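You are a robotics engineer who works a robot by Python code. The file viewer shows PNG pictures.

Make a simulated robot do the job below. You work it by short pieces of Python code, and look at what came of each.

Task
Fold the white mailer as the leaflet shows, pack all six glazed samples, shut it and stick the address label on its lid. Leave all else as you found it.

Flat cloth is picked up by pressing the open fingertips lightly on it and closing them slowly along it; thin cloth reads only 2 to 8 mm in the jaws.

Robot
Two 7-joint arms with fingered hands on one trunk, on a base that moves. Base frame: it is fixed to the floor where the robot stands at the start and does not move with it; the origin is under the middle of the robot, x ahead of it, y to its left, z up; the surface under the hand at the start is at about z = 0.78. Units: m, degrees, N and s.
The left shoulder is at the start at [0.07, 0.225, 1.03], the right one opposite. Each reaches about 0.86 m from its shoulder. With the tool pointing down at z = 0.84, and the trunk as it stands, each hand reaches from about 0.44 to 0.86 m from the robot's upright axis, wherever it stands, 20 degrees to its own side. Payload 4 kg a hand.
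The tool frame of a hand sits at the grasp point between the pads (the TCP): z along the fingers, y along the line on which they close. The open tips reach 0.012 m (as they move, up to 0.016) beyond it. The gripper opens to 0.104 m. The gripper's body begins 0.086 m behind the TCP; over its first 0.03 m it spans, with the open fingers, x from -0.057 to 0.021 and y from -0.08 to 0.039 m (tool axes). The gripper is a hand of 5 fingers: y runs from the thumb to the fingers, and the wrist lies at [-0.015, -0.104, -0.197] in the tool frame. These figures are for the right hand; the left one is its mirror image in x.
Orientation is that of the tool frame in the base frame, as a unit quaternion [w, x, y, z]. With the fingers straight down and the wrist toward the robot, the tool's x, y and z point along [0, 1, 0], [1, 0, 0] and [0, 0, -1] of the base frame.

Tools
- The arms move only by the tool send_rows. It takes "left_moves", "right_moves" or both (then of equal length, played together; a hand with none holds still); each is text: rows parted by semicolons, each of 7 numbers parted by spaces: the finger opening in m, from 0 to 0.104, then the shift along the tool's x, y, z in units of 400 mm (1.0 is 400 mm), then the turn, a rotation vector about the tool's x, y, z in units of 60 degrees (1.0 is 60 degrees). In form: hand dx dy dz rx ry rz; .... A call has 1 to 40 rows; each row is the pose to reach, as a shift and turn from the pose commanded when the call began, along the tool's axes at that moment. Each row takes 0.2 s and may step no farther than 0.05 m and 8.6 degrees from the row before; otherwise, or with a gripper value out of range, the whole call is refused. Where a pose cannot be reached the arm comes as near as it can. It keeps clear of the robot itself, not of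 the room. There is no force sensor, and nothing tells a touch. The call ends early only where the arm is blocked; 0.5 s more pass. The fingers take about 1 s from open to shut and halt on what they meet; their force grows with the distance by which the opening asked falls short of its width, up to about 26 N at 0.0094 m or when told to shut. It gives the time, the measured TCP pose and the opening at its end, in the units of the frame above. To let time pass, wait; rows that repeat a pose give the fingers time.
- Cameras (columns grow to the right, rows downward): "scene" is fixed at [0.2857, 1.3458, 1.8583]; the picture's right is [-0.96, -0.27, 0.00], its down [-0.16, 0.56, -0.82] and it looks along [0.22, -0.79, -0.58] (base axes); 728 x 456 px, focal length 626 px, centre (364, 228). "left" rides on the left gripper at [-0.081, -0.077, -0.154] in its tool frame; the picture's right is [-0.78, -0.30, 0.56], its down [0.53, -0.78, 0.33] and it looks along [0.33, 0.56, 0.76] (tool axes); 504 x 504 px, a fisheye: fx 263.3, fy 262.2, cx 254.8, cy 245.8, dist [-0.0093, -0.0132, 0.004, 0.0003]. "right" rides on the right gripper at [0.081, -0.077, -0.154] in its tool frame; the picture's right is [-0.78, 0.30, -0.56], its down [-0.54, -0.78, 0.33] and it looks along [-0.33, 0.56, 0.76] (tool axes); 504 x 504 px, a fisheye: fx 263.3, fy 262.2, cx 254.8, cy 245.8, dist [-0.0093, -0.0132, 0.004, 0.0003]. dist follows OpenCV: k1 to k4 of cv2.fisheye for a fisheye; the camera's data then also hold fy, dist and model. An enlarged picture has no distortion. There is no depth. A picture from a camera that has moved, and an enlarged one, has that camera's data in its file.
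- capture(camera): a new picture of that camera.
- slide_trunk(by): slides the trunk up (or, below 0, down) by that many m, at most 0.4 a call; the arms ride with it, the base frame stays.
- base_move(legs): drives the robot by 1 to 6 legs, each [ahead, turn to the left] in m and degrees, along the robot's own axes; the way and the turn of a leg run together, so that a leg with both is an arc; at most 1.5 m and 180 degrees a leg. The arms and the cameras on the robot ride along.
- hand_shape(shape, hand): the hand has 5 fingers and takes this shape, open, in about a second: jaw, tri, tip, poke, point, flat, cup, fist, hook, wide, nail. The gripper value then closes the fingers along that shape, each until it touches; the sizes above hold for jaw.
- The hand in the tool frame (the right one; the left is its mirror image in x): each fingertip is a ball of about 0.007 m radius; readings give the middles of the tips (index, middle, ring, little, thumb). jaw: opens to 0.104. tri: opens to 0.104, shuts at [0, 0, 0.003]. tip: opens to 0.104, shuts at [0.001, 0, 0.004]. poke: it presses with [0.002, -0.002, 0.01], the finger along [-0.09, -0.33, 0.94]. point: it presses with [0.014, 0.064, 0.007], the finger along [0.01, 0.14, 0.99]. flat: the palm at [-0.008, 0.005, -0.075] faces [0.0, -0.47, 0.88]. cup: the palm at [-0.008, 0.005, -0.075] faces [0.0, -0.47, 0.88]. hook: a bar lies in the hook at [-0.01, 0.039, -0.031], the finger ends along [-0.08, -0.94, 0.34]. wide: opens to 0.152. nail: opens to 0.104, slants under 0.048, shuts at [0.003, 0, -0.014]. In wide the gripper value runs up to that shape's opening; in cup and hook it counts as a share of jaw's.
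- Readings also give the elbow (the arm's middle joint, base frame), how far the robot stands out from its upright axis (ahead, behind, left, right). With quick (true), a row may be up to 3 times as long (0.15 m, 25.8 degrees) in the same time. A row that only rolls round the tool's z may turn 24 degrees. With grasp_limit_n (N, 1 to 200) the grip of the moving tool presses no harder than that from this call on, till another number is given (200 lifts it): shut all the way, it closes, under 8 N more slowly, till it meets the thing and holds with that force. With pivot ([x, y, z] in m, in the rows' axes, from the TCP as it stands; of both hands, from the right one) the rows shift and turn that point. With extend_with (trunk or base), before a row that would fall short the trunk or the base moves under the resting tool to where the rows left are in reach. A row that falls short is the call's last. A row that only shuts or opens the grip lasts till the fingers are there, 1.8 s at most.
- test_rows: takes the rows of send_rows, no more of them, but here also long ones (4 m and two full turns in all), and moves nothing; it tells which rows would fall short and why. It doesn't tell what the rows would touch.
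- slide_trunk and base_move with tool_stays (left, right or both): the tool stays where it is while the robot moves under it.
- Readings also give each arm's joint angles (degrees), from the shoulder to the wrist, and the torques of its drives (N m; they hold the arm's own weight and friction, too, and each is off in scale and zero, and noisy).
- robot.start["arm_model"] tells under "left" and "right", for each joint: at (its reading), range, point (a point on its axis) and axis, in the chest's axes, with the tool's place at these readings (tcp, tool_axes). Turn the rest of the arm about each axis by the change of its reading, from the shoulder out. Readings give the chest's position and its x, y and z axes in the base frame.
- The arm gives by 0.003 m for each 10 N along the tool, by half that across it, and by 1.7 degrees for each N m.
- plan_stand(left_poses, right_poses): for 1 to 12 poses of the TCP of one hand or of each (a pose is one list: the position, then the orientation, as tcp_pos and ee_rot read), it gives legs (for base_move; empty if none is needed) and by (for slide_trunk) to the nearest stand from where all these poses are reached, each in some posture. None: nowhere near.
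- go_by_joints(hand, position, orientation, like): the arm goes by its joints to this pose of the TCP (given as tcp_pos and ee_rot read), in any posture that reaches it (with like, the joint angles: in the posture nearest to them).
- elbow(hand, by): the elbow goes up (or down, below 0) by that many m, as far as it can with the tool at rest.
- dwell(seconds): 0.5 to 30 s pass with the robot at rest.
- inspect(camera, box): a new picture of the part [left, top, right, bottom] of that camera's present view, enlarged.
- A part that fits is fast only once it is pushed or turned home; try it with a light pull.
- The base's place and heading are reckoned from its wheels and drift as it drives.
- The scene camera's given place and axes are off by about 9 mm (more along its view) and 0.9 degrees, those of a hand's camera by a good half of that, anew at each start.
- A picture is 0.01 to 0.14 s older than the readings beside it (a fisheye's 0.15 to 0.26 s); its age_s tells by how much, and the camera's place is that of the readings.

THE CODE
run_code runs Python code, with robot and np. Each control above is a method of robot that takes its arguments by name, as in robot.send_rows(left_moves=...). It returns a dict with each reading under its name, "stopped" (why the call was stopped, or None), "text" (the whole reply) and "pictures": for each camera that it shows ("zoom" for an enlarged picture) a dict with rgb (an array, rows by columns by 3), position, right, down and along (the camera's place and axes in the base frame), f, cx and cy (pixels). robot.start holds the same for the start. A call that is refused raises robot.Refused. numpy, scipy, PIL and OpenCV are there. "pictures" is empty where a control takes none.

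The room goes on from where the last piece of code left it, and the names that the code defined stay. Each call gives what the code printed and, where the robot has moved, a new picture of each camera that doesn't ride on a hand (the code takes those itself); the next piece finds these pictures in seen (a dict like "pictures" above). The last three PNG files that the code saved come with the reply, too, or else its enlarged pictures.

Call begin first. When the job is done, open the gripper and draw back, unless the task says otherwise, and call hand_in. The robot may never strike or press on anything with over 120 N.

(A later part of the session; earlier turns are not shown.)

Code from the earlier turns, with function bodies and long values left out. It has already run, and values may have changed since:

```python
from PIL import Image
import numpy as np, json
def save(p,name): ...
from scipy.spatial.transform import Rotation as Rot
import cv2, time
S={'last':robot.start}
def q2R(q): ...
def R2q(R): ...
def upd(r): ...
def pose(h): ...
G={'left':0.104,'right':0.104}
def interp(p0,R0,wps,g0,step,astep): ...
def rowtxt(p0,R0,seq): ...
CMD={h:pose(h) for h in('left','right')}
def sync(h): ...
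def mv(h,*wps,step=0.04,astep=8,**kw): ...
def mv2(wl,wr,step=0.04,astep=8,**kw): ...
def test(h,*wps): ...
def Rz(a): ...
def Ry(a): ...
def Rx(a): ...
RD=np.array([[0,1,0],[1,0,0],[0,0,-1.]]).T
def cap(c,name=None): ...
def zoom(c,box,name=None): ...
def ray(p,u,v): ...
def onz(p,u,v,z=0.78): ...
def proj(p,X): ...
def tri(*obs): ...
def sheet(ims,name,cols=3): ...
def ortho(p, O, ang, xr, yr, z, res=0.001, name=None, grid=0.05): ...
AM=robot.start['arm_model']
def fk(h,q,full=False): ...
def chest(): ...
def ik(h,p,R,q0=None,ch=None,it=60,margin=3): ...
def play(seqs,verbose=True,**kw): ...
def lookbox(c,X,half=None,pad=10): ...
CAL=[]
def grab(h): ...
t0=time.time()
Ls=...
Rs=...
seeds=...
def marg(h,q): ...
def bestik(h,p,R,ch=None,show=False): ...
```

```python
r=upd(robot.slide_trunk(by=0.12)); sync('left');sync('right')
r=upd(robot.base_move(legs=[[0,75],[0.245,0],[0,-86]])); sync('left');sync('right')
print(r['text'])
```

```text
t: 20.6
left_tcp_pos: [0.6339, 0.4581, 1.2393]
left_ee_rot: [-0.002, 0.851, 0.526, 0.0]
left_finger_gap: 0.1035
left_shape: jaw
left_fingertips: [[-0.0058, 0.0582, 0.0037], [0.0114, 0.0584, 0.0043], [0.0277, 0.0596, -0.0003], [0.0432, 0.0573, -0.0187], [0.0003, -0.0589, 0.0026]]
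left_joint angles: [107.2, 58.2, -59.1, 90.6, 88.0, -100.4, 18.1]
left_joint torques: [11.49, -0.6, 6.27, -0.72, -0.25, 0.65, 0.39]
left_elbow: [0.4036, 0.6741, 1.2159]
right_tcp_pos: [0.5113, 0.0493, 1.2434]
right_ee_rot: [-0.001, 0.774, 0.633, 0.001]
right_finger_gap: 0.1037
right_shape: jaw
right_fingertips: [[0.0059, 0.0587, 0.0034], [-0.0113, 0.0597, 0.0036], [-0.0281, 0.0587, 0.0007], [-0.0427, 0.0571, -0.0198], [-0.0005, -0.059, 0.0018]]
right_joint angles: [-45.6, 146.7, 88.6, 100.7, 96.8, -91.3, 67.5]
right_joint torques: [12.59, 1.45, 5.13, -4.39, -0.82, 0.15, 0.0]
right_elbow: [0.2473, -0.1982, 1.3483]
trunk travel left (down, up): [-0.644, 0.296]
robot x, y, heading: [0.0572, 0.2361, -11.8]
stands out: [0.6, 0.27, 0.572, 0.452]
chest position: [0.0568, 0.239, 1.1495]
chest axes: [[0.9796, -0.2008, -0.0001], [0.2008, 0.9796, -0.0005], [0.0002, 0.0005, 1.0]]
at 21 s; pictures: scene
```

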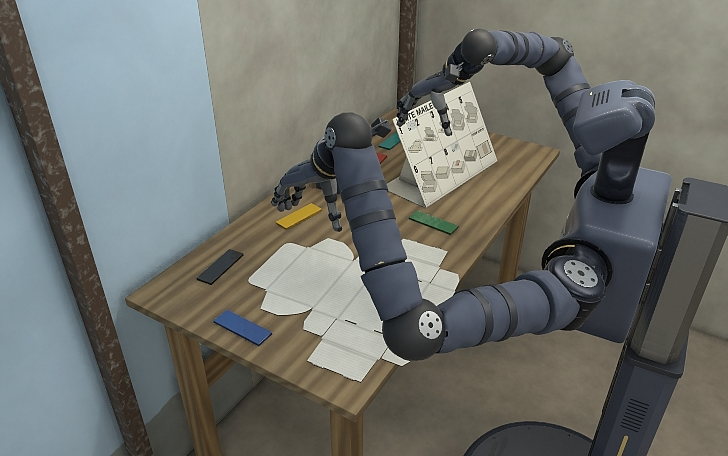

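```python
BX=dict(O=np.array([0.575,0.14,0.0]),a=-11.0)
def B(u,v,z): return BX['O']+Rz(BX['a'])@np.array([u,v,z])
def toB(p): return Rz(-BX['a'])@(np.array(p)-BX['O'])
def RB(yaw=0,pitch=0,roll=0):
    # yaw about vertical; pitch>0 tilts the fingers forward (along yaw); roll about the forward axis
    return Rz(BX['a']+yaw)@Ry(-pitch)@Rx(roll)@RD
def goj(h,p,R,like=None):
    kw=dict(like=[float(x) for x in like]) if like is not None else {}
    r=upd(robot.go_by_joints(hand=h,position=[float(x) for x in p],orientation=R2q(R),**kw)); sync(h)
    print(h,toB(pose(h)[0]),r[h+'_joint angles'],r['t']); return r
o=bestik('right',B(0,-0.22,1.1),RB(10),show=True)
q=ik('right',B(0,-0.22,1.1),RB(10),[90,50,-70,100,80,-85,30])[0]; print(q)
goj('right',B(0,-0.22,1.1),RB(10),q);
```

```text
32 [102.  56. -77. 112.  78. -82.  46.] [ 0.2166 -0.2928  1.1962]
   30 [ 98.  56. -72. 112.  77. -85.  45.] [ 0.2222 -0.2919  1.1837]
   28 [  94.   55.  -67.  112. -105.   87. -135.] [ 0.2277 -0.2903  1.172 ]
   23 [ 87.  53. -58. 112.  72. -92.  44.] [ 0.238  -0.2857  1.1502]
   21 [ 85.  52. -55. 112.  71. -94.  43.] [ 0.2419 -0.2835  1.1425]
   15 [-34. 132.  46. 112.  96. -53.  48.] [ 0.1687 -0.2557  1.3331]
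[100.1522  56.0994 -74.9639 112.3775  77.6878 -83.6823  45.8034]
right [-0.0007 -0.22    1.0998] [99.0, 55.5, -72.6, 112.4, 77.1, -85.3, 45.8] 26.2
at 26 s; pictures: scene
```

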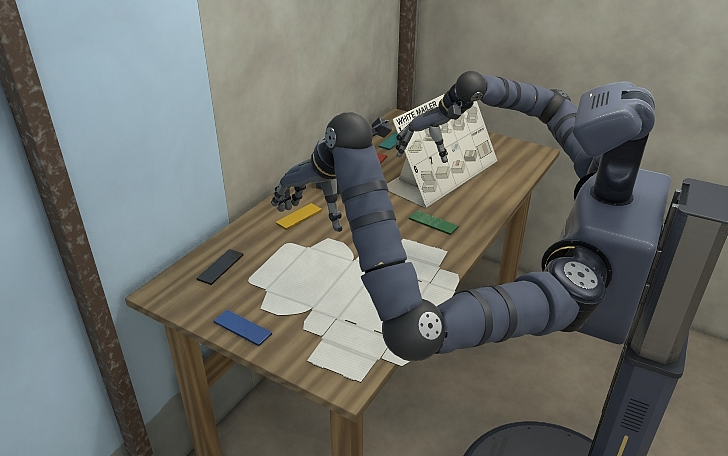

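```python
CAL=[]
def grab(h):
    p=cap(h); e=dict(h=h,p=p,pose=pose(h),z=[]); CAL.append(e)
    for X in (B(0,0.12,0.783),B(0,-0.12,0.783),B(0.25,0,0.783)):
        u,v=proj(p,np.array(X))[0]
        if 30<u<474 and 30<v<474 and np.hypot(u-252,v-252)<230:
            u=np.clip(u,95,409);v=np.clip(v,95,409)
            e['z'].append(zoom(h,[u-95,v-95,u+95,v+95]))
PS=[((0.0,0.2,1.06),(-5,0,0)),((0.03,0.17,0.98),(-60,0,0)),((0.12,0.2,0.98),(-85,0,0)),((0.1,0.17,0.97),(15,0,0)),((-0.05,0.17,0.97),(5,22,0)),((-0.03,0.28,0.93),(-25,20,0))]
for (u,v,z),(y,pt,ro) in PS:
    mv2([(B(u,v,z),RB(y,pt,ro))],[(B(u,-v,z),RB(-y,pt,-ro))])
    upd(robot.dwell(seconds=0.6)); grab('left');grab('right')
sheet([Image.fromarray(e['p']['rgb']).resize((378,378)) for e in CAL],'a.png',4)
```

```text
left at [0.6111 0.3345 1.0615] err [-0.0021 -0.0018  0.0015] aerr 0.2 gap 0.1035 t 28.0 q [89.8, 54.7, -69.2, 117.3, 68.3, -88.1, 55.1]
right at [ 0.5372 -0.0559  1.0612] err [0.0004 0.0004 0.0012] aerr 0.4 gap 0.1037 t 28.0 q [94.9, 53.4, -75.5, 115.9, 70.3, -84.8, 56.0]
left at [0.6383 0.3001 0.9783] err [ 0.0014 -0.0011 -0.0017] aerr 0.4 gap 0.1035 t 30.4 q [78.2, 52.0, -69.4, 98.4, 94.1, -66.2, -15.8]
right at [ 0.5731 -0.0319  0.9812] err [0.0011 0.0007 0.0012] aerr 0.5 gap 0.1037 t 30.4 q [81.1, 49.9, -72.8, 97.0, 95.6, -65.4, -16.1]
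left at [0.7305 0.3099 0.9793] err [-0.0005 -0.0035 -0.0007] aerr 0.2 gap 0.1035 t 32.9 q [81.9, 32.9, -66.0, 54.6, 106.2, -85.7, -63.7]
right at [ 0.6569 -0.0781  0.9779] err [ 0.0023  0.0011 -0.0021] aerr 0.3 gap 0.1037 t 32.9 q [83.3, 30.7, -68.5, 52.3, 108.1, -85.0, -64.9]
left at [0.7056 0.2857 0.9687] err [-0.     -0.0021 -0.0013] aerr 0.3 gap 0.1035 t 37.2 q [87.3, 38.2, -81.6, 96.5, 53.1, -85.7, 72.8]
right at [ 0.6424 -0.0446  0.9695] err [ 0.0017  0.0014 -0.0005] aerr 0.1 gap 0.1037 t 37.2 q [91.5, 36.3, -87.2, 95.3, 56.0, -82.9, 74.6]
left at [0.5581 0.3172 0.97  ] err [-0.0003  0.0008 -0.    ] aerr 0.5 gap 0.1035 t 39.7 q [79.7, 54.9, -87.0, 143.2, 23.0, -94.0, 90.9]
right at [ 0.4924 -0.0162  0.9723] err [-0.0011  0.0011  0.0023] aerr 0.4 gap 0.1037 t 39.7 q [86.1, 52.5, -93.0, 142.4, 25.2, -92.7, 94.1]
left at [0.6016 0.4187 0.9298] err [ 0.0026 -0.0019 -0.0002] aerr 0.2 gap 0.1035 t 42.3 q [77.3, 86.6, -90.5, 126.7, 50.5, -27.4, 37.3]
right at [ 0.4924 -0.13    0.9296] err [ 0.0003 -0.0009 -0.0004] aerr 0.1 gap 0.1037 t 42.3 q [85.1, 84.6, -98.3, 126.6, 49.6, -27.8, 38.7]
at 43 s; pictures: scene, a.png
```

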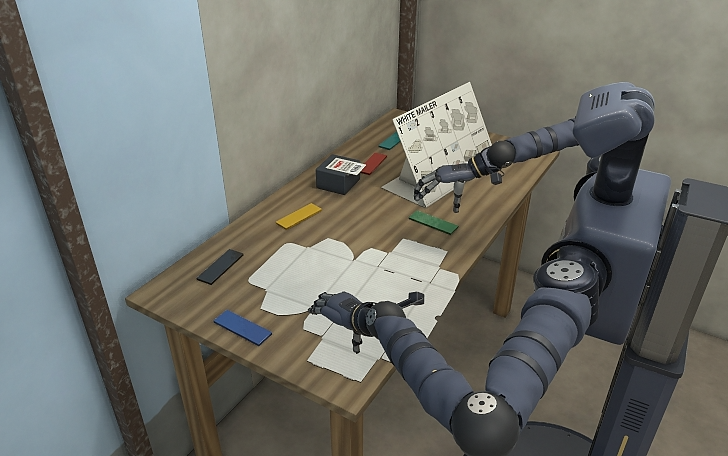

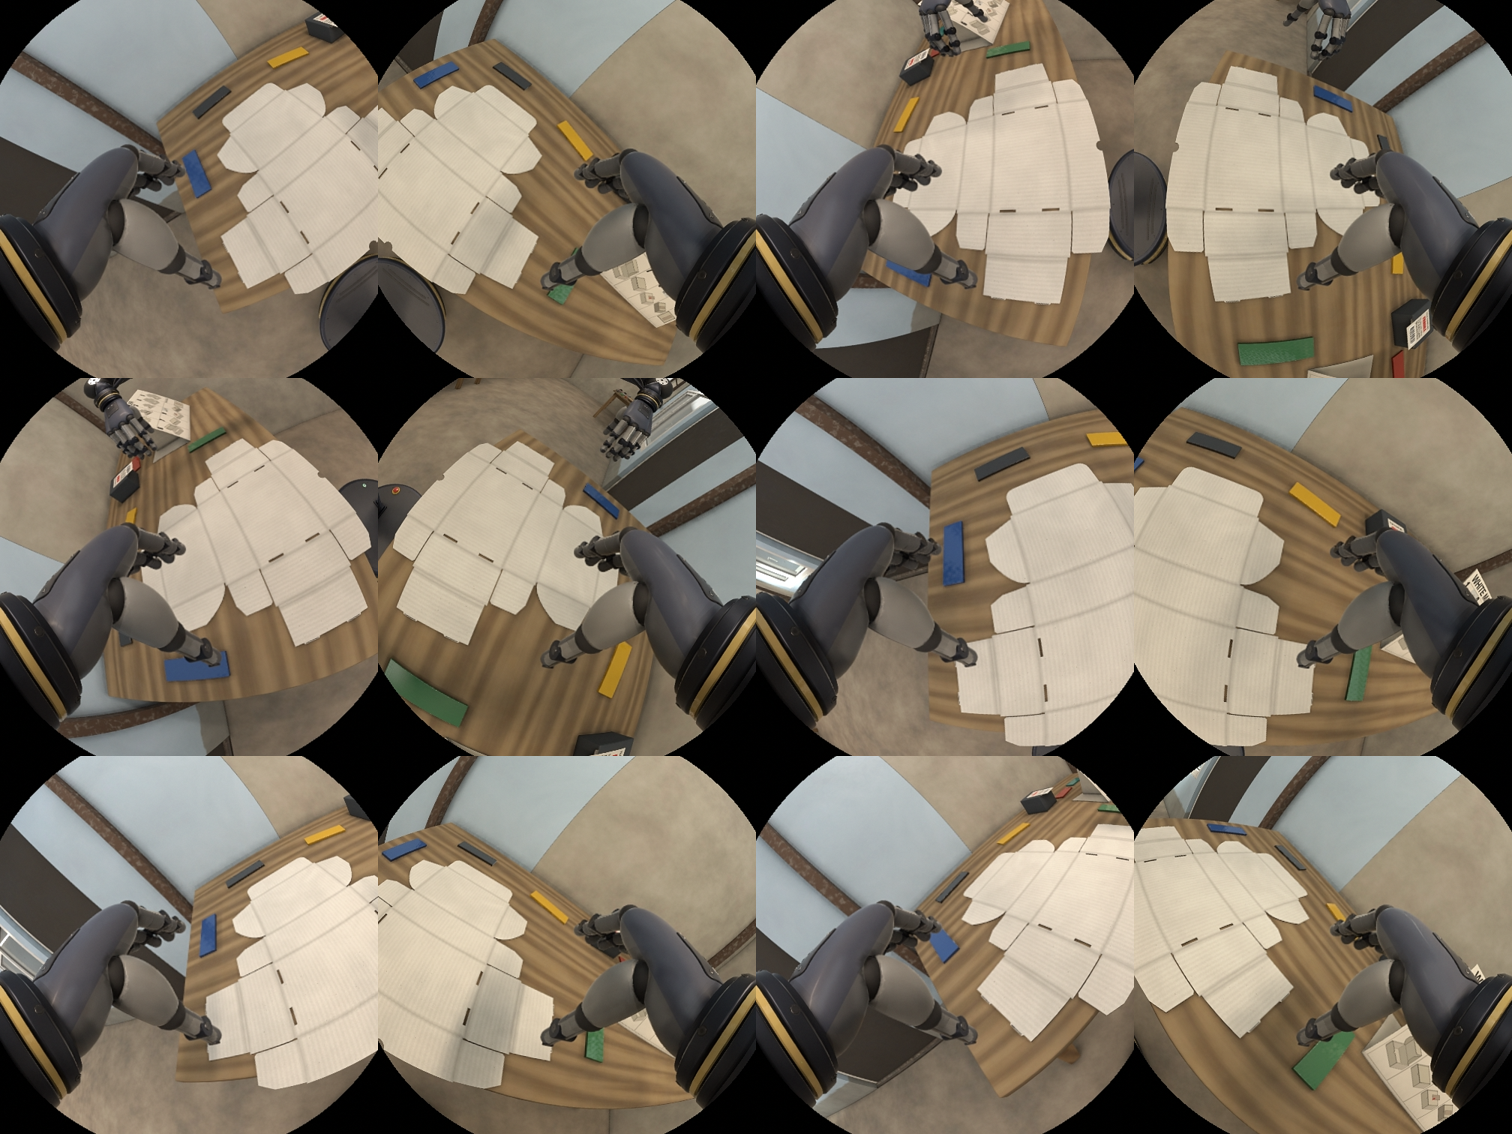

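```python
RES=0.0005
def patch(p,X,half,z=None):
    n=int(half/RES); g=np.arange(-n,n+1)*RES
    U,V=np.meshgrid(-g,-g,indexing='ij'); P=np.stack([U.ravel(),V.ravel(),0*U.ravel()],1)@Rz(BX['a']).T+X
    uv=proj(p,P).astype('float32')-0.5; H,W=p['rgb'].shape[:2]
    if uv.min()<1 or uv[:,0].max()>W-2 or uv[:,1].max()>H-2: return None
    im=cv2.remap(np.asarray(p['rgb']),uv[:,0].reshape(U.shape),uv[:,1].reshape(U.shape),cv2.INTER_CUBIC)
    return im[:,:,2].astype('float32')
ref=CAL[2]
im=ortho(ref['p'],BX['O'],BX['a'],(-0.2,0.42),(-0.32,0.32),0.783,0.0007,'a.png')
im=ortho(CAL[3]['p'],BX['O'],BX['a'],(-0.2,0.42),(-0.32,0.32),0.783,0.0007,'b.png')
```

```text
at 43 s; pictures: a.png, b.png
```

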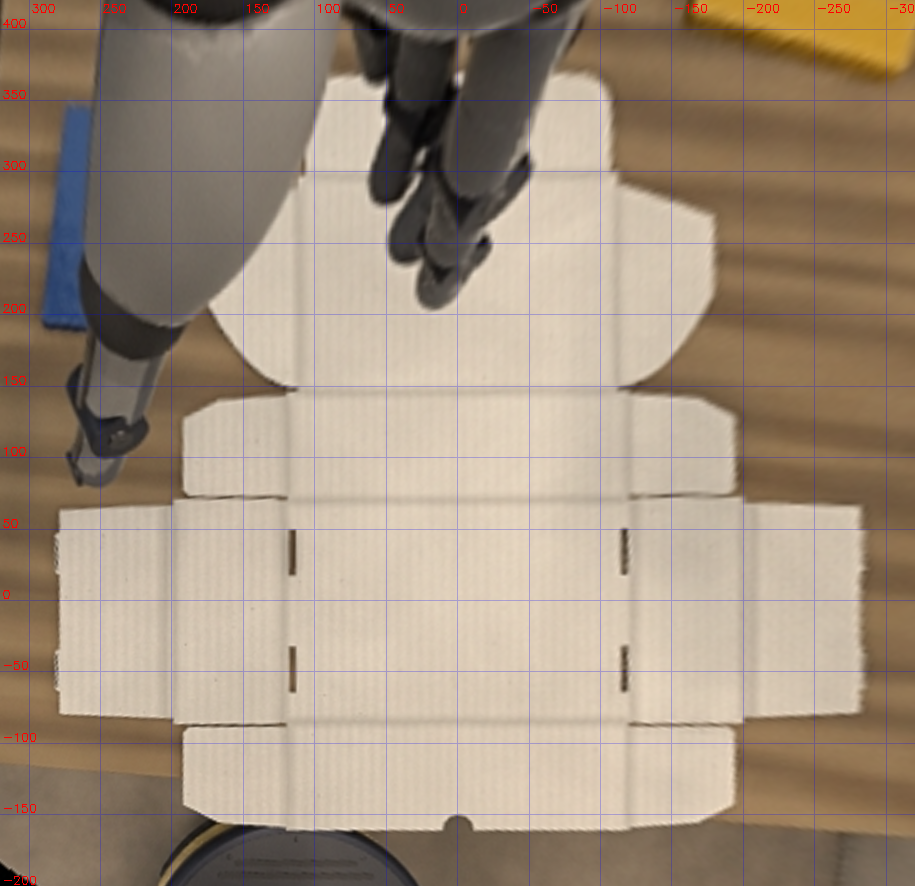

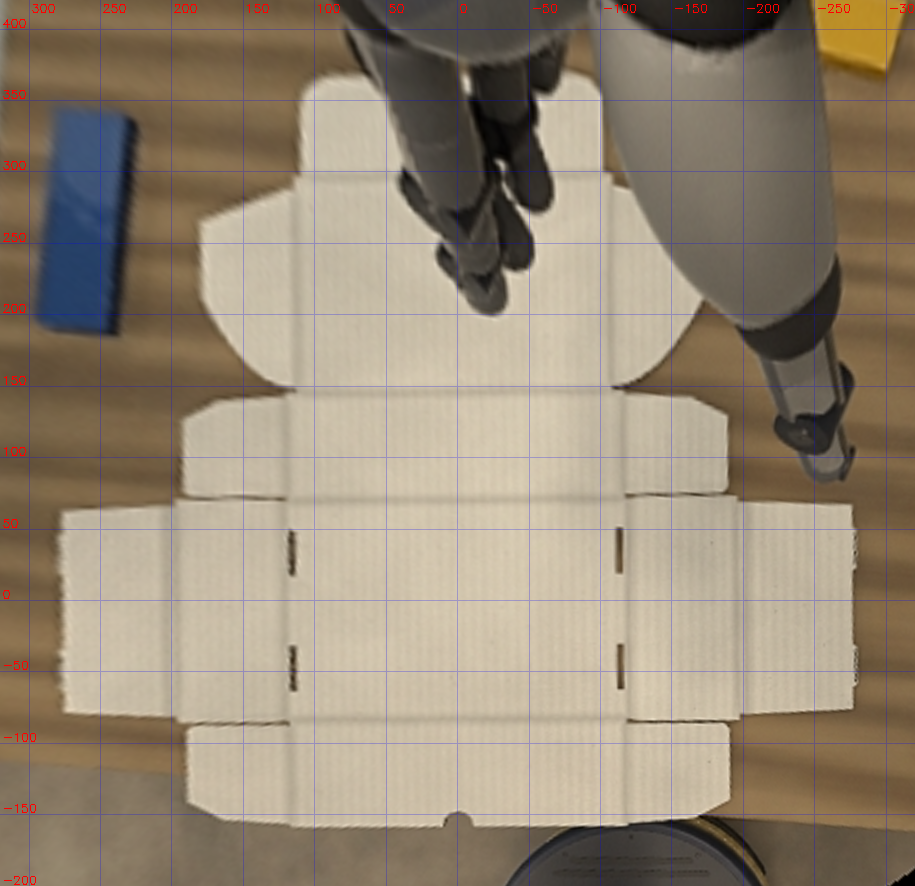

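```python
from scipy.optimize import least_squares
F={}
for s,n in((1,'L'),(-1,'R')):
    for k,(u,v) in dict(slotB=(33,116),slotF=(-48,116),inB=(65,280),inF=(-79,280),earBc=(129,193),earFc=(-143,193),sideB=(71,198),sideF=(-86,198),dustroot=(147,117),dustc=(267,180),lidc=(295,111),tuckc=(362,102)).items():
        F[k+n]=(u*1e-3,s*v*1e-3)
F['notch']=(-0.154,0)
names=list(F)
def occl(e,X):
    u,v=proj(e['p'],X)[0]; im=e['p']['rgb']
    return np.hypot(u-254,v-246)>262
def getpatch(e,X,half):
    for p in e['z']+[e['p']]:
        a=patch(p,X,half)
        if a is not None: return a,p
    return None,None
OBS=[]
for j,n in enumerate(names):
    X=B(*F[n],0.783)
    order=[0,2,4,6] if n[-1]!='R' else [1,3,5,7]
    if n.startswith(('slot','in','earF','side','notch')): order=order[1:]+order[:1]
    hs=0.02 if n.startswith(('slot','tuck')) else 0.014
    T,_=getpatch(CAL[order[0]],X,hs)
    if T is None: print('no',n); continue
    for i,e in enumerate(CAL):
        if occl(e,X): continue
        A,p=getpatch(e,X,hs+0.014)
        if A is None: continue
        m=cv2.matchTemplate(cv2.GaussianBlur(A,(0,0),1.5),cv2.GaussianBlur(T,(0,0),1.5),cv2.TM_CCOEFF_NORMED); _,mx,_,(x,y)=cv2.minMaxLoc(m)
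        c=(m.shape[0]-1)/2
        if mx<0.9 or min(x,y)==0 or max(x,y)==m.shape[0]-1: continue
        Xo=X+Rz(BX['a'])@np.array([-(y-c)*RES,-(x-c)*RES,0])
        o=np.array(e['p']['position']); d=(Xo-o)/np.linalg.norm(Xo-o)
        OBS.append((i,j,o,d))
print(len(OBS))
def camfix(x,e,o,d):
    P,R=e['pose']; k=0 if e['h']=='left' else 6
    return o+R@x[k:k+3], R@Rot.from_rotvec(x[k+3:k+6]).as_matrix()@R.T@d
def res(x):
    pts=x[12:].reshape(-1,3); out=[]
    for i,j,o,d in OBS:
        o2,d2=camfix(x,CAL[i],o,d); v=pts[j]-o2
        out.append(np.cross(v/np.linalg.norm(v),d2)/0.003)
    pr=x[:12]/np.tile([.004]*3+[.007]*3,2)
    return np.r_[np.concatenate(out),pr,(pts-X0).ravel()/0.05]
X0=np.array([B(*F[n],0.783) for n in names])
sol=least_squares(res,np.r_[np.zeros(12),X0.ravel()],loss='soft_l1',x_scale=0.01)
x=sol.x; print(x[:12].reshape(4,3)); rr=res(x)[:3*len(OBS)].reshape(-1,3); print('rms mrad',np.sqrt((rr**2).sum(1).mean())*3)
PTS={n:x[12:].reshape(-1,3)[j] for j,n in enumerate(names)}
for j,n in enumerate(names): print(n,toB(PTS[n])*1000,sum(o[1]==j for o in OBS))
```

```text
216
[[ 0.0008  0.0007 -0.0006]
 [ 0.0055  0.0054  0.0013]
 [ 0.0001 -0.     -0.002 ]
 [-0.0051  0.0107  0.0033]]
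rms mrad 2.5264970731416447
slotBL [ 33.6588 118.4734 785.5713] 10
slotFL [-46.9277 118.73   785.9773] 8
inBL [ 66.2907 282.1984 786.4895] 8
inFL [-77.7377 281.593  786.9759] 7
earBcL [125.928  195.6993 786.1126] 10
earFcL [-141.1545  195.2432  786.5682] 6
sideBL [ 71.8482 200.255  785.8555] 10
sideFL [-84.8604 200.299  786.0445] 8
dustrootL [143.4665 120.127  785.3986] 12
dustcL [261.1279 182.1208 786.3343] 10
lidcL [288.645  113.8468 786.5026] 9
tuckcL [353.3289 104.216  787.7631] 9
slotBR [  31.5677 -113.849   784.9319] 10
slotFR [ -49.1055 -113.2581  784.3498] 8
inBR [  62.5998 -276.9703  784.964 ] 7
inFR [ -80.8822 -276.7301  784.7226] 7
earBcR [ 130.8667 -187.5852  785.3315] 10
earFcR [-144.2937 -190.0388  784.9342] 6
sideBR [  68.8639 -195.7067  784.9856] 10
sideFR [ -87.3335 -195.0425  784.153 ] 8
dustrootR [ 150.0112 -111.6457  784.7051] 12
dustcR [ 269.2111 -174.8135  785.4375] 10
lidcR [ 297.7185 -105.5697  785.94  ] 10
tuckcR [365.6522 -96.993  785.945 ] 7
notch [-152.4389    4.0091  784.9622] 4
at 43 s; pictures: none, as the robot has not moved
```

```python
CX={'left':x[:6].copy(),'right':x[6:12].copy()}
def fixcam(p,h,ps=None):
    p=dict(p)
    if h in CX:
        P,R=ps or pose(h); c=CX[h]; M=R@Rot.from_rotvec(c[3:]).as_matrix()@R.T
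        p['position']=np.array(p['position'])+R@c[:3]
    elif 'SCX' in globals():
        M=Rot.from_rotvec(SCX[3:]).as_matrix(); p['position']=np.array(p['position'])+SCX[:3]
    else: return p
    for k in('right','down','along'): p[k]=M@np.array(p[k])
    return p
def cap(c,name=None):
    p=robot.capture(camera=c)['pictures'][c]
    if name: save(p,name)
    return fixcam(p,c)
def zoom(c,box,name=None):
    p=robot.inspect(camera=c,box=[int(b) for b in box])['pictures']['zoom']
    if name: save(p,name)
    return fixcam(p,c)
BX['O']=B(-0.0077,0.0025,0); BX['a']=-11.5
e=CAL[2]; ortho(fixcam(e['z'][0],'left',e['pose']),BX['O'],BX['a'],(-0.17,0.17),(0.05,0.30),0.785,0.0003,'a.png',0.01)
e=CAL[0]; ortho(fixcam(e['z'][-1],'left',e['pose']),BX['O'],BX['a'],(0.12,0.40),(-0.2,0.2),0.785,0.0004,'b.png',0.02)
# scene camera
sc=cap('scene'); zs=zoom('scene',[230,220,480,390]); ortho(zs,BX['O'],BX['a'],(-0.2,0.42),(-0.32,0.32),0.785,0.0007,'c.png');
```

```text
at 43 s; pictures: a.png, b.png, c.png
```

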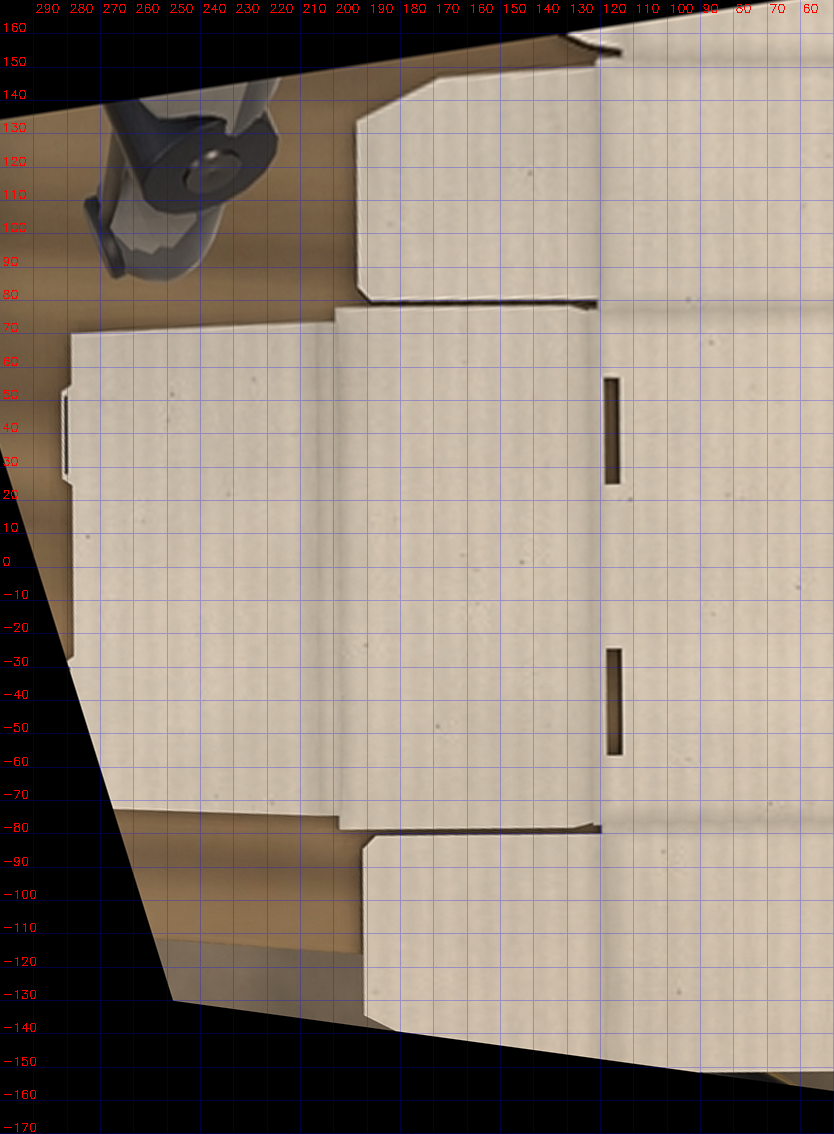

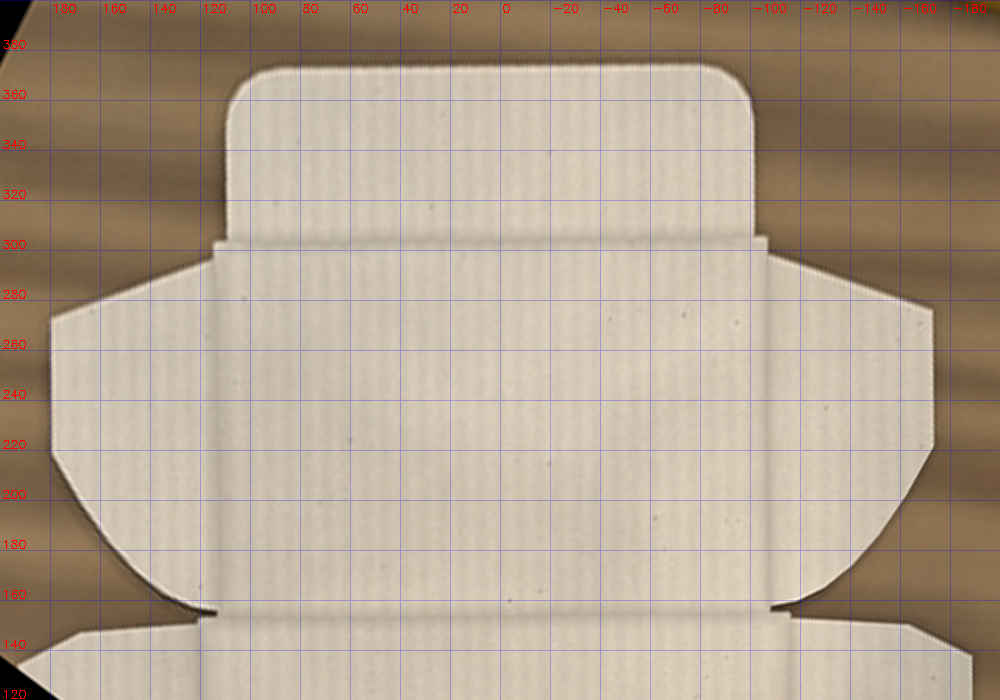

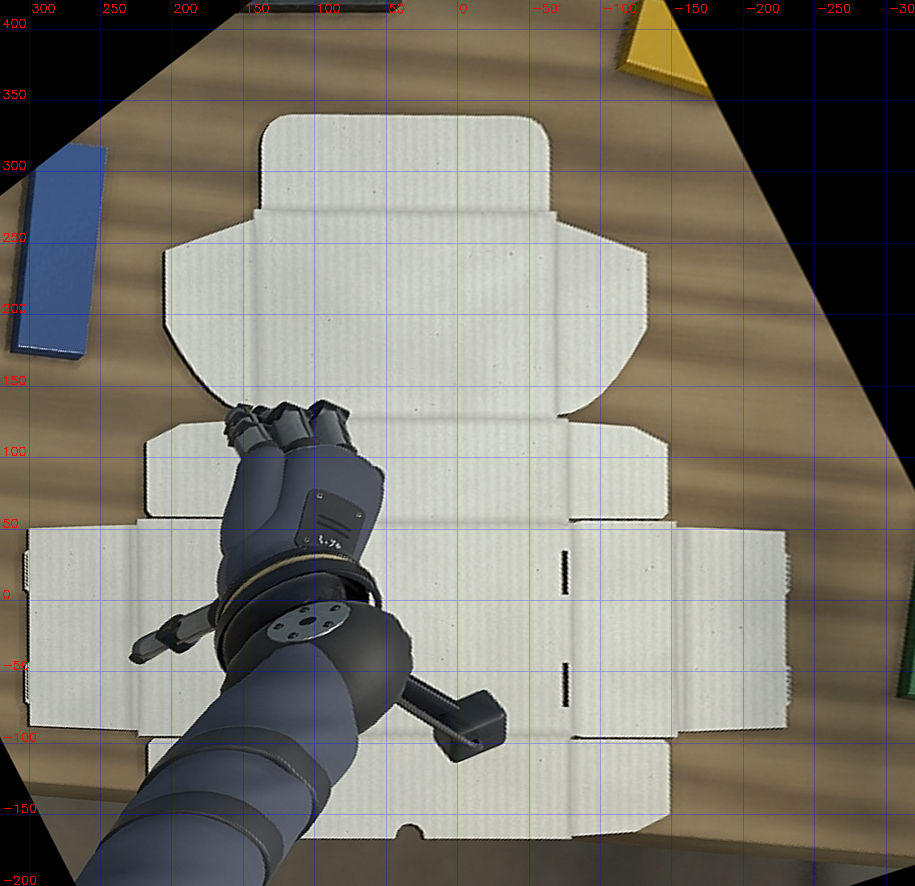

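```python
cor=[((28,529),(71,279)),((28,725),(-71,279)),((787,532),(71,-279)),((787,726),(-71,-279)),((165,252),(274,176.5)),((647,253),(274,-176.5)),((254,210),(304,110.5)),((556,212),(304,-110.5)),((565,572),(40.5,-116)),((566,685),(-40.5,-116)),((410,824),(-142,0))]
obs=[B(0.42-py*0.0007,0.32-px*0.0007,0.785) for (px,py),_ in cor]
BX['a']=-10.9
tru=[B(u*1e-3,v*1e-3,0.785) for _,(u,v) in cor]
o=np.array(zs['position'])
def f(x):
    M=Rot.from_rotvec(x[3:]).as_matrix(); out=[]
    for a,b in zip(obs,tru):
        d=M@(a-o); v=b-o-x[:3]; out.append(np.cross(d/np.linalg.norm(d),v)/0.001)
    return np.r_[np.concatenate(out),x[:3]/0.02,x[3:]/0.03]
s=least_squares(f,np.zeros(6)); SCX=s.x; print(SCX,np.abs(s.fun[:-6]).max())
mv2([(B(-0.02,0.16,0.98),RB(0))],[(B(0.0,-0.12,0.98),RB(0))])
ims=[]
for sh in('poke','point','nail','flat','tip','hook'):
    r=upd(robot.hand_shape(shape=sh,hand='left')); print(sh,r['left_finger_gap'],r['left_fingertips'])
    u,v=proj(cap('scene'),B(-0.04,0.16,1.04))[0]
    ims.append(Image.fromarray(zoom('scene',[u-75,v-60,u+75,v+60])['rgb']))
sheet(ims,'a.png',3)
```

```text
[-0.0085  0.0171  0.026  -0.0116 -0.0015  0.0077] 0.716511224191807
left at [0.5798 0.3045 0.9783] err [ 0.0013 -0.0003 -0.0017] aerr 0.2 gap 0.1035 t 44.8 q [86.5, 52.0, -83.4, 125.9, 54.9, -84.3, 74.8]
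right at [0.5438 0.0273 0.9808] err [-0.0014  0.0012  0.0008] aerr 0.4 gap 0.1037 t 44.8 q [94.1, 40.7, -92.0, 118.8, 57.3, -81.8, 80.5]
poke 0.0 [[-0.0021, 0.0039, 0.004], [0.0088, -0.003, -0.0428], [0.0256, -0.0062, -0.0518], [0.0376, -0.0077, -0.0564], [-0.0099, 0.0014, -0.0394]]
point 0.0 [[-0.0155, 0.0685, -0.0026], [0.0095, -0.0082, -0.0527], [0.0253, -0.0104, -0.0592], [0.0373, -0.0113, -0.061], [-0.0187, 0.0332, -0.0267]]
nail 0.0995 [[-0.0008, 0.0581, 0.0023], [0.0088, -0.0044, -0.048], [0.0242, -0.0072, -0.0566], [0.0369, -0.0089, -0.0635], [-0.0016, -0.0526, 0.004]]
flat 0.0959 [[-0.0106, 0.0946, -0.0214], [0.0108, 0.099, -0.0132], [0.0325, 0.0932, -0.0184], [0.0544, 0.065, -0.0271], [-0.0493, 0.0502, -0.0444]]
tip 0.093 [[0.0003, 0.0596, 0.002], [0.0088, -0.0025, -0.0415], [0.025, -0.007, -0.0482], [0.0379, -0.0085, -0.0564], [-0.0075, -0.0523, 0.0042]]
hook 0.0397 [[-0.0076, 0.0337, -0.0155], [0.0097, 0.0388, -0.01], [0.0277, 0.0342, -0.0137], [0.0481, 0.025, -0.0292], [-0.0494, 0.0494, -0.042]]
at 53 s; pictures: scene
```

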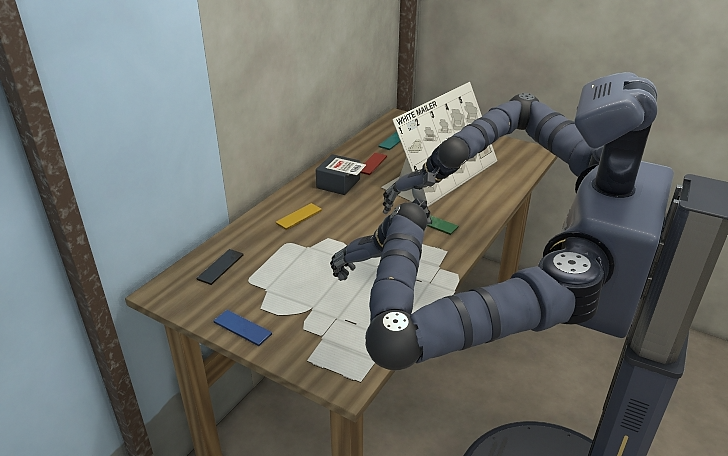

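View /workdir/runs/start0/a.png

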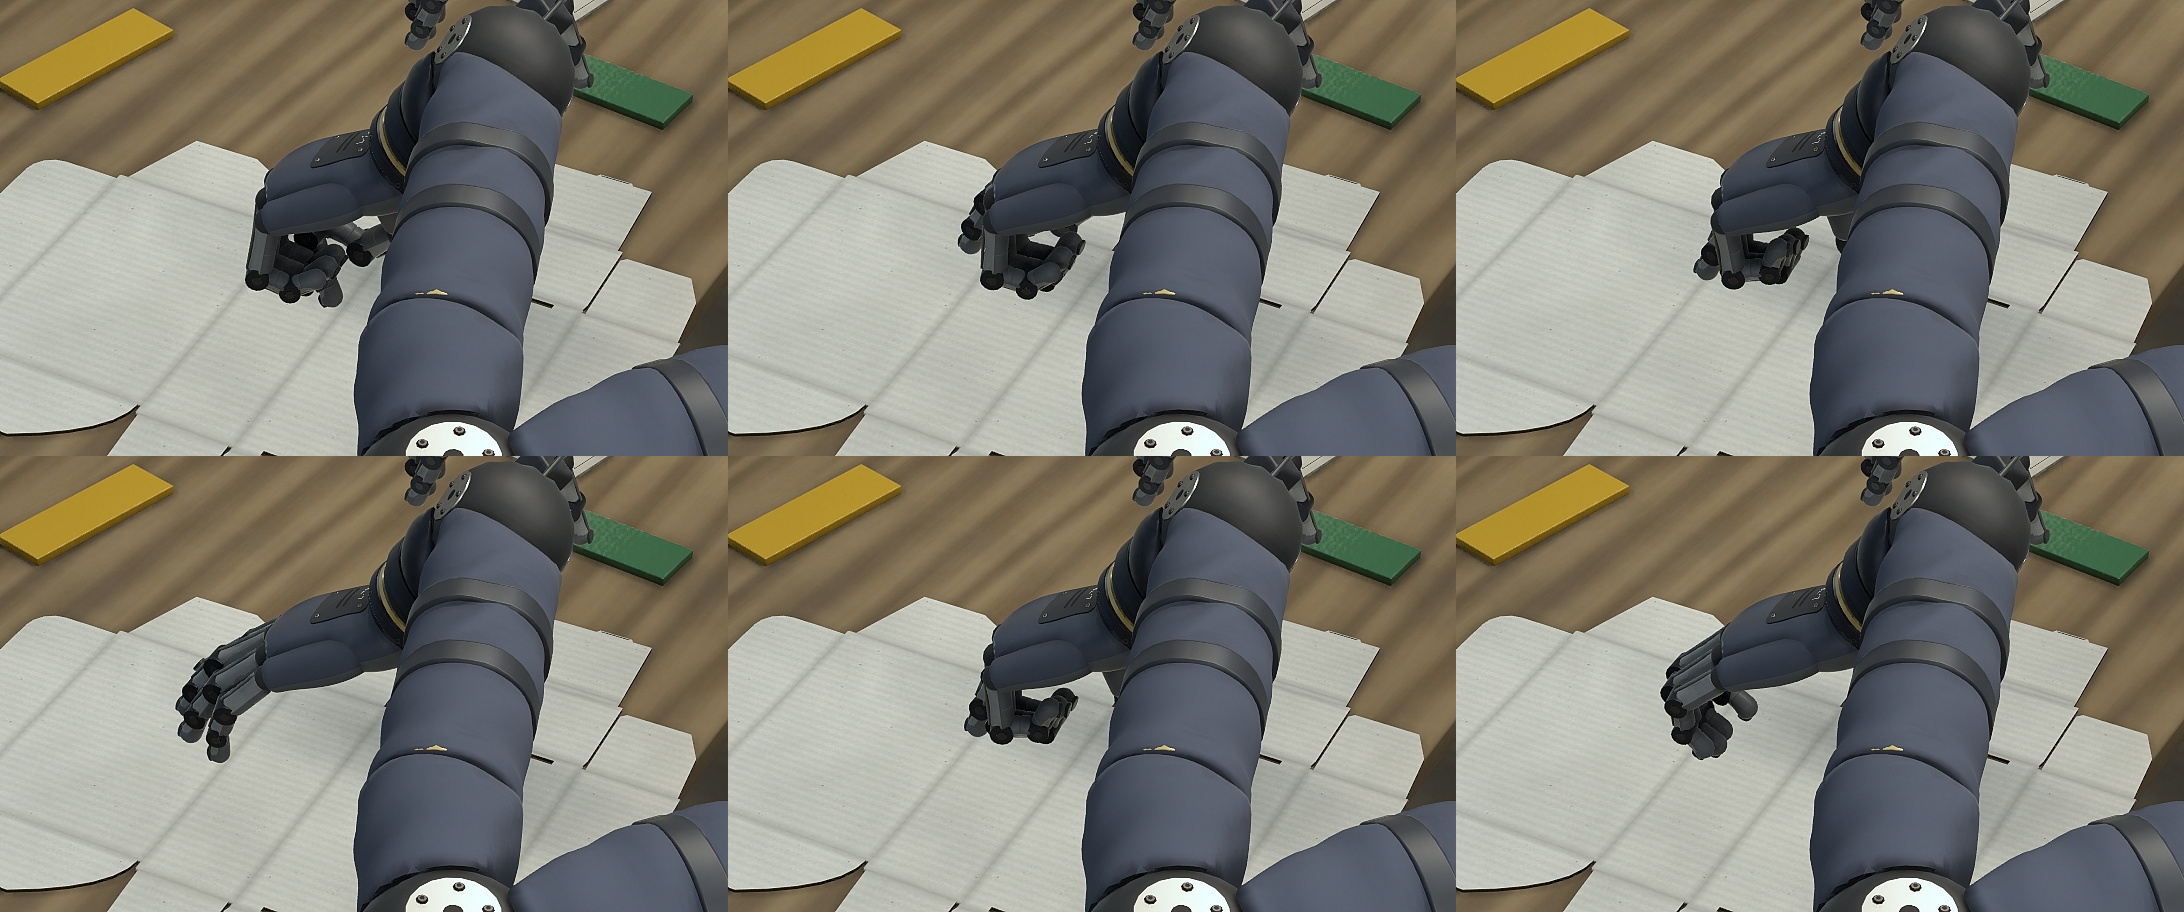

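```python
def sheet(ims,name,cols=3,maxw=1600):
    ims=[Image.fromarray(np.asarray(m['rgb'] if isinstance(m,dict) else m)) if not isinstance(m,Image.Image) else m for m in ims]
    w=max(m.size[0] for m in ims);h=max(m.size[1] for m in ims); rows=(len(ims)+cols-1)//cols
    o=Image.new('RGB',(w*cols,h*rows))
    for i,m in enumerate(ims): o.paste(m,((i%cols)*w,(i//cols)*h))
    k=maxw/max(o.size)
    if k<1: o=o.resize((int(o.size[0]*k),int(o.size[1]*k)),Image.LANCZOS)
    o.save(name)
def plane(p,O,ex,ey,xr,yr,res=0.0005,grid=0.02):
    xs=np.arange(xr[0],xr[1],res); ys=np.arange(yr[0],yr[1],res); X,Y=np.meshgrid(xs,ys)
    P=O+X.reshape(-1,1)*ex+Y.reshape(-1,1)*ey; uv=proj(p,P).astype('float32')-0.5
    im=cv2.remap(np.asarray(p['rgb']),uv[:,0].reshape(X.shape),uv[:,1].reshape(X.shape),cv2.INTER_CUBIC); ov=im.copy()
    for a in np.arange(np.ceil(xr[0]/grid)*grid,xr[1],grid):
        k=int(round((a-xr[0])/res)); cv2.line(ov,(k,0),(k,im.shape[0]),(255,255,0),1)
        for m in(im,ov): cv2.putText(m,'%d'%round(a*1000),(k+1,10),0,0.35,(255,0,0),1)
    for a in np.arange(np.ceil(yr[0]/grid)*grid,yr[1],grid):
        k=int(round((a-yr[0])/res)); cv2.line(ov,(0,k),(im.shape[1],k),(255,255,0),1)
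        for m in(im,ov): cv2.putText(m,'%d'%round(a*1000),(1,k-1),0,0.35,(255,0,0),1)
    return cv2.addWeighted(im,0.75,ov,0.25,0)
def shape(h,s):
    r=upd(robot.hand_shape(shape=s,hand=h)); G[h]=0.152 if s=='wide' else 0.104; return r
def grip(h,g,n=1,**kw): return play({h:[(CMD[h][0],CMD[h][1],g)]*n},**kw)
shape('left','jaw')
mv2([(B(-0.1,0.42,0.95),RB(20))],[(B(0.1,-0.05,0.92),RB(20,0,25))])
ims=[]
def sideview(lbl):
    P,R=pose('right'); u,v=proj(cap('scene'),P+R@[0,-0.02,-0.08])[0]
    z=zoom('scene',[u-90,v-62,u+90,v+62]); im=plane(z,P+R@[0.005,0,0],-R[:,1],R[:,2],(-0.13,0.13),(-0.2,0.03))
    cv2.putText(im,lbl,(300,440),0,0.7,(255,255,255),2); ims.append(im); print(lbl,S['last']['right_finger_gap'],S['last']['right_fingertips'])
sideview('jaw'); grip('right',0.0,verbose=False); sideview('jaw0')
for sh in('poke','point','flat','hook'):
    shape('right',sh); sideview(sh)
shape('right','nail'); grip('right',0.07,verbose=False);sideview('nail70'); grip('right',0.03,verbose=False);sideview('nail30')
shape('right','wide'); sideview('wide')
sheet(ims,'a.png',3)
```

```text
left at [0.5502 0.5737 0.9465] err [ 0.0011 -0.0016 -0.0035] aerr 0.0 gap 0.0954 t 55.9 q [76.7, 98.7, -81.6, 131.1, 56.2, -64.8, 61.9]
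right at [0.657  0.0781 0.9203] err [0.0003 0.0022 0.0003] aerr 0.3 gap 0.1037 t 55.9 q [79.9, 34.6, -87.0, 86.3, 80.5, -43.0, 40.3]
jaw 0.1037 [[0.0059, 0.0587, 0.0034], [-0.0113, 0.0597, 0.0036], [-0.0281, 0.0586, 0.0001], [-0.0427, 0.0571, -0.0198], [-0.0005, -0.059, 0.0018]]
jaw0 0.0 [[0.0061, 0.0028, 0.0036], [-0.011, 0.0021, 0.0037], [-0.0275, 0.0034, 0.0001], [-0.043, 0.0058, -0.012], [0.0, -0.0073, 0.0025]]
poke 0.0 [[0.0025, 0.0056, 0.0039], [-0.0093, -0.003, -0.0419], [-0.0246, -0.007, -0.0497], [-0.0382, -0.0093, -0.0558], [0.0105, 0.0007, -0.0398]]
point 0.0 [[0.0133, 0.0675, -0.0022], [-0.0096, -0.0066, -0.0556], [-0.0248, -0.0099, -0.0571], [-0.0366, -0.0096, -0.0628], [0.0179, 0.0337, -0.0271]]
flat 0.096 [[0.0117, 0.0953, -0.023], [-0.0111, 0.1018, -0.0156], [-0.0327, 0.0918, -0.0179], [-0.0556, 0.0652, -0.0256], [0.0419, 0.0558, -0.0465]]
hook 0.0401 [[0.008, 0.0344, -0.0167], [-0.0117, 0.0381, -0.0085], [-0.0286, 0.0357, -0.0131], [-0.0474, 0.0265, -0.0271], [0.0479, 0.05, -0.0419]]
nail70 0.0709 [[-0.0003, 0.0419, 0.0029], [-0.0093, -0.0038, -0.0471], [-0.0256, -0.0071, -0.0555], [-0.0366, -0.0089, -0.0616], [-0.0021, -0.0433, 0.0027]]
nail30 0.0293 [[0.0024, 0.0198, -0.0143], [-0.0089, -0.0033, -0.0483], [-0.0255, -0.0072, -0.0557], [-0.0366, -0.0089, -0.0616], [0.0012, -0.0233, -0.0143]]
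wide 0.1482 [[0.0052, 0.0819, -0.0137], [-0.0112, 0.0791, -0.0107], [-0.0298, 0.0776, -0.0129], [-0.0463, 0.0689, -0.0294], [-0.0011, -0.0814, -0.0132]]
at 75 s; pictures: scene, a.png
```

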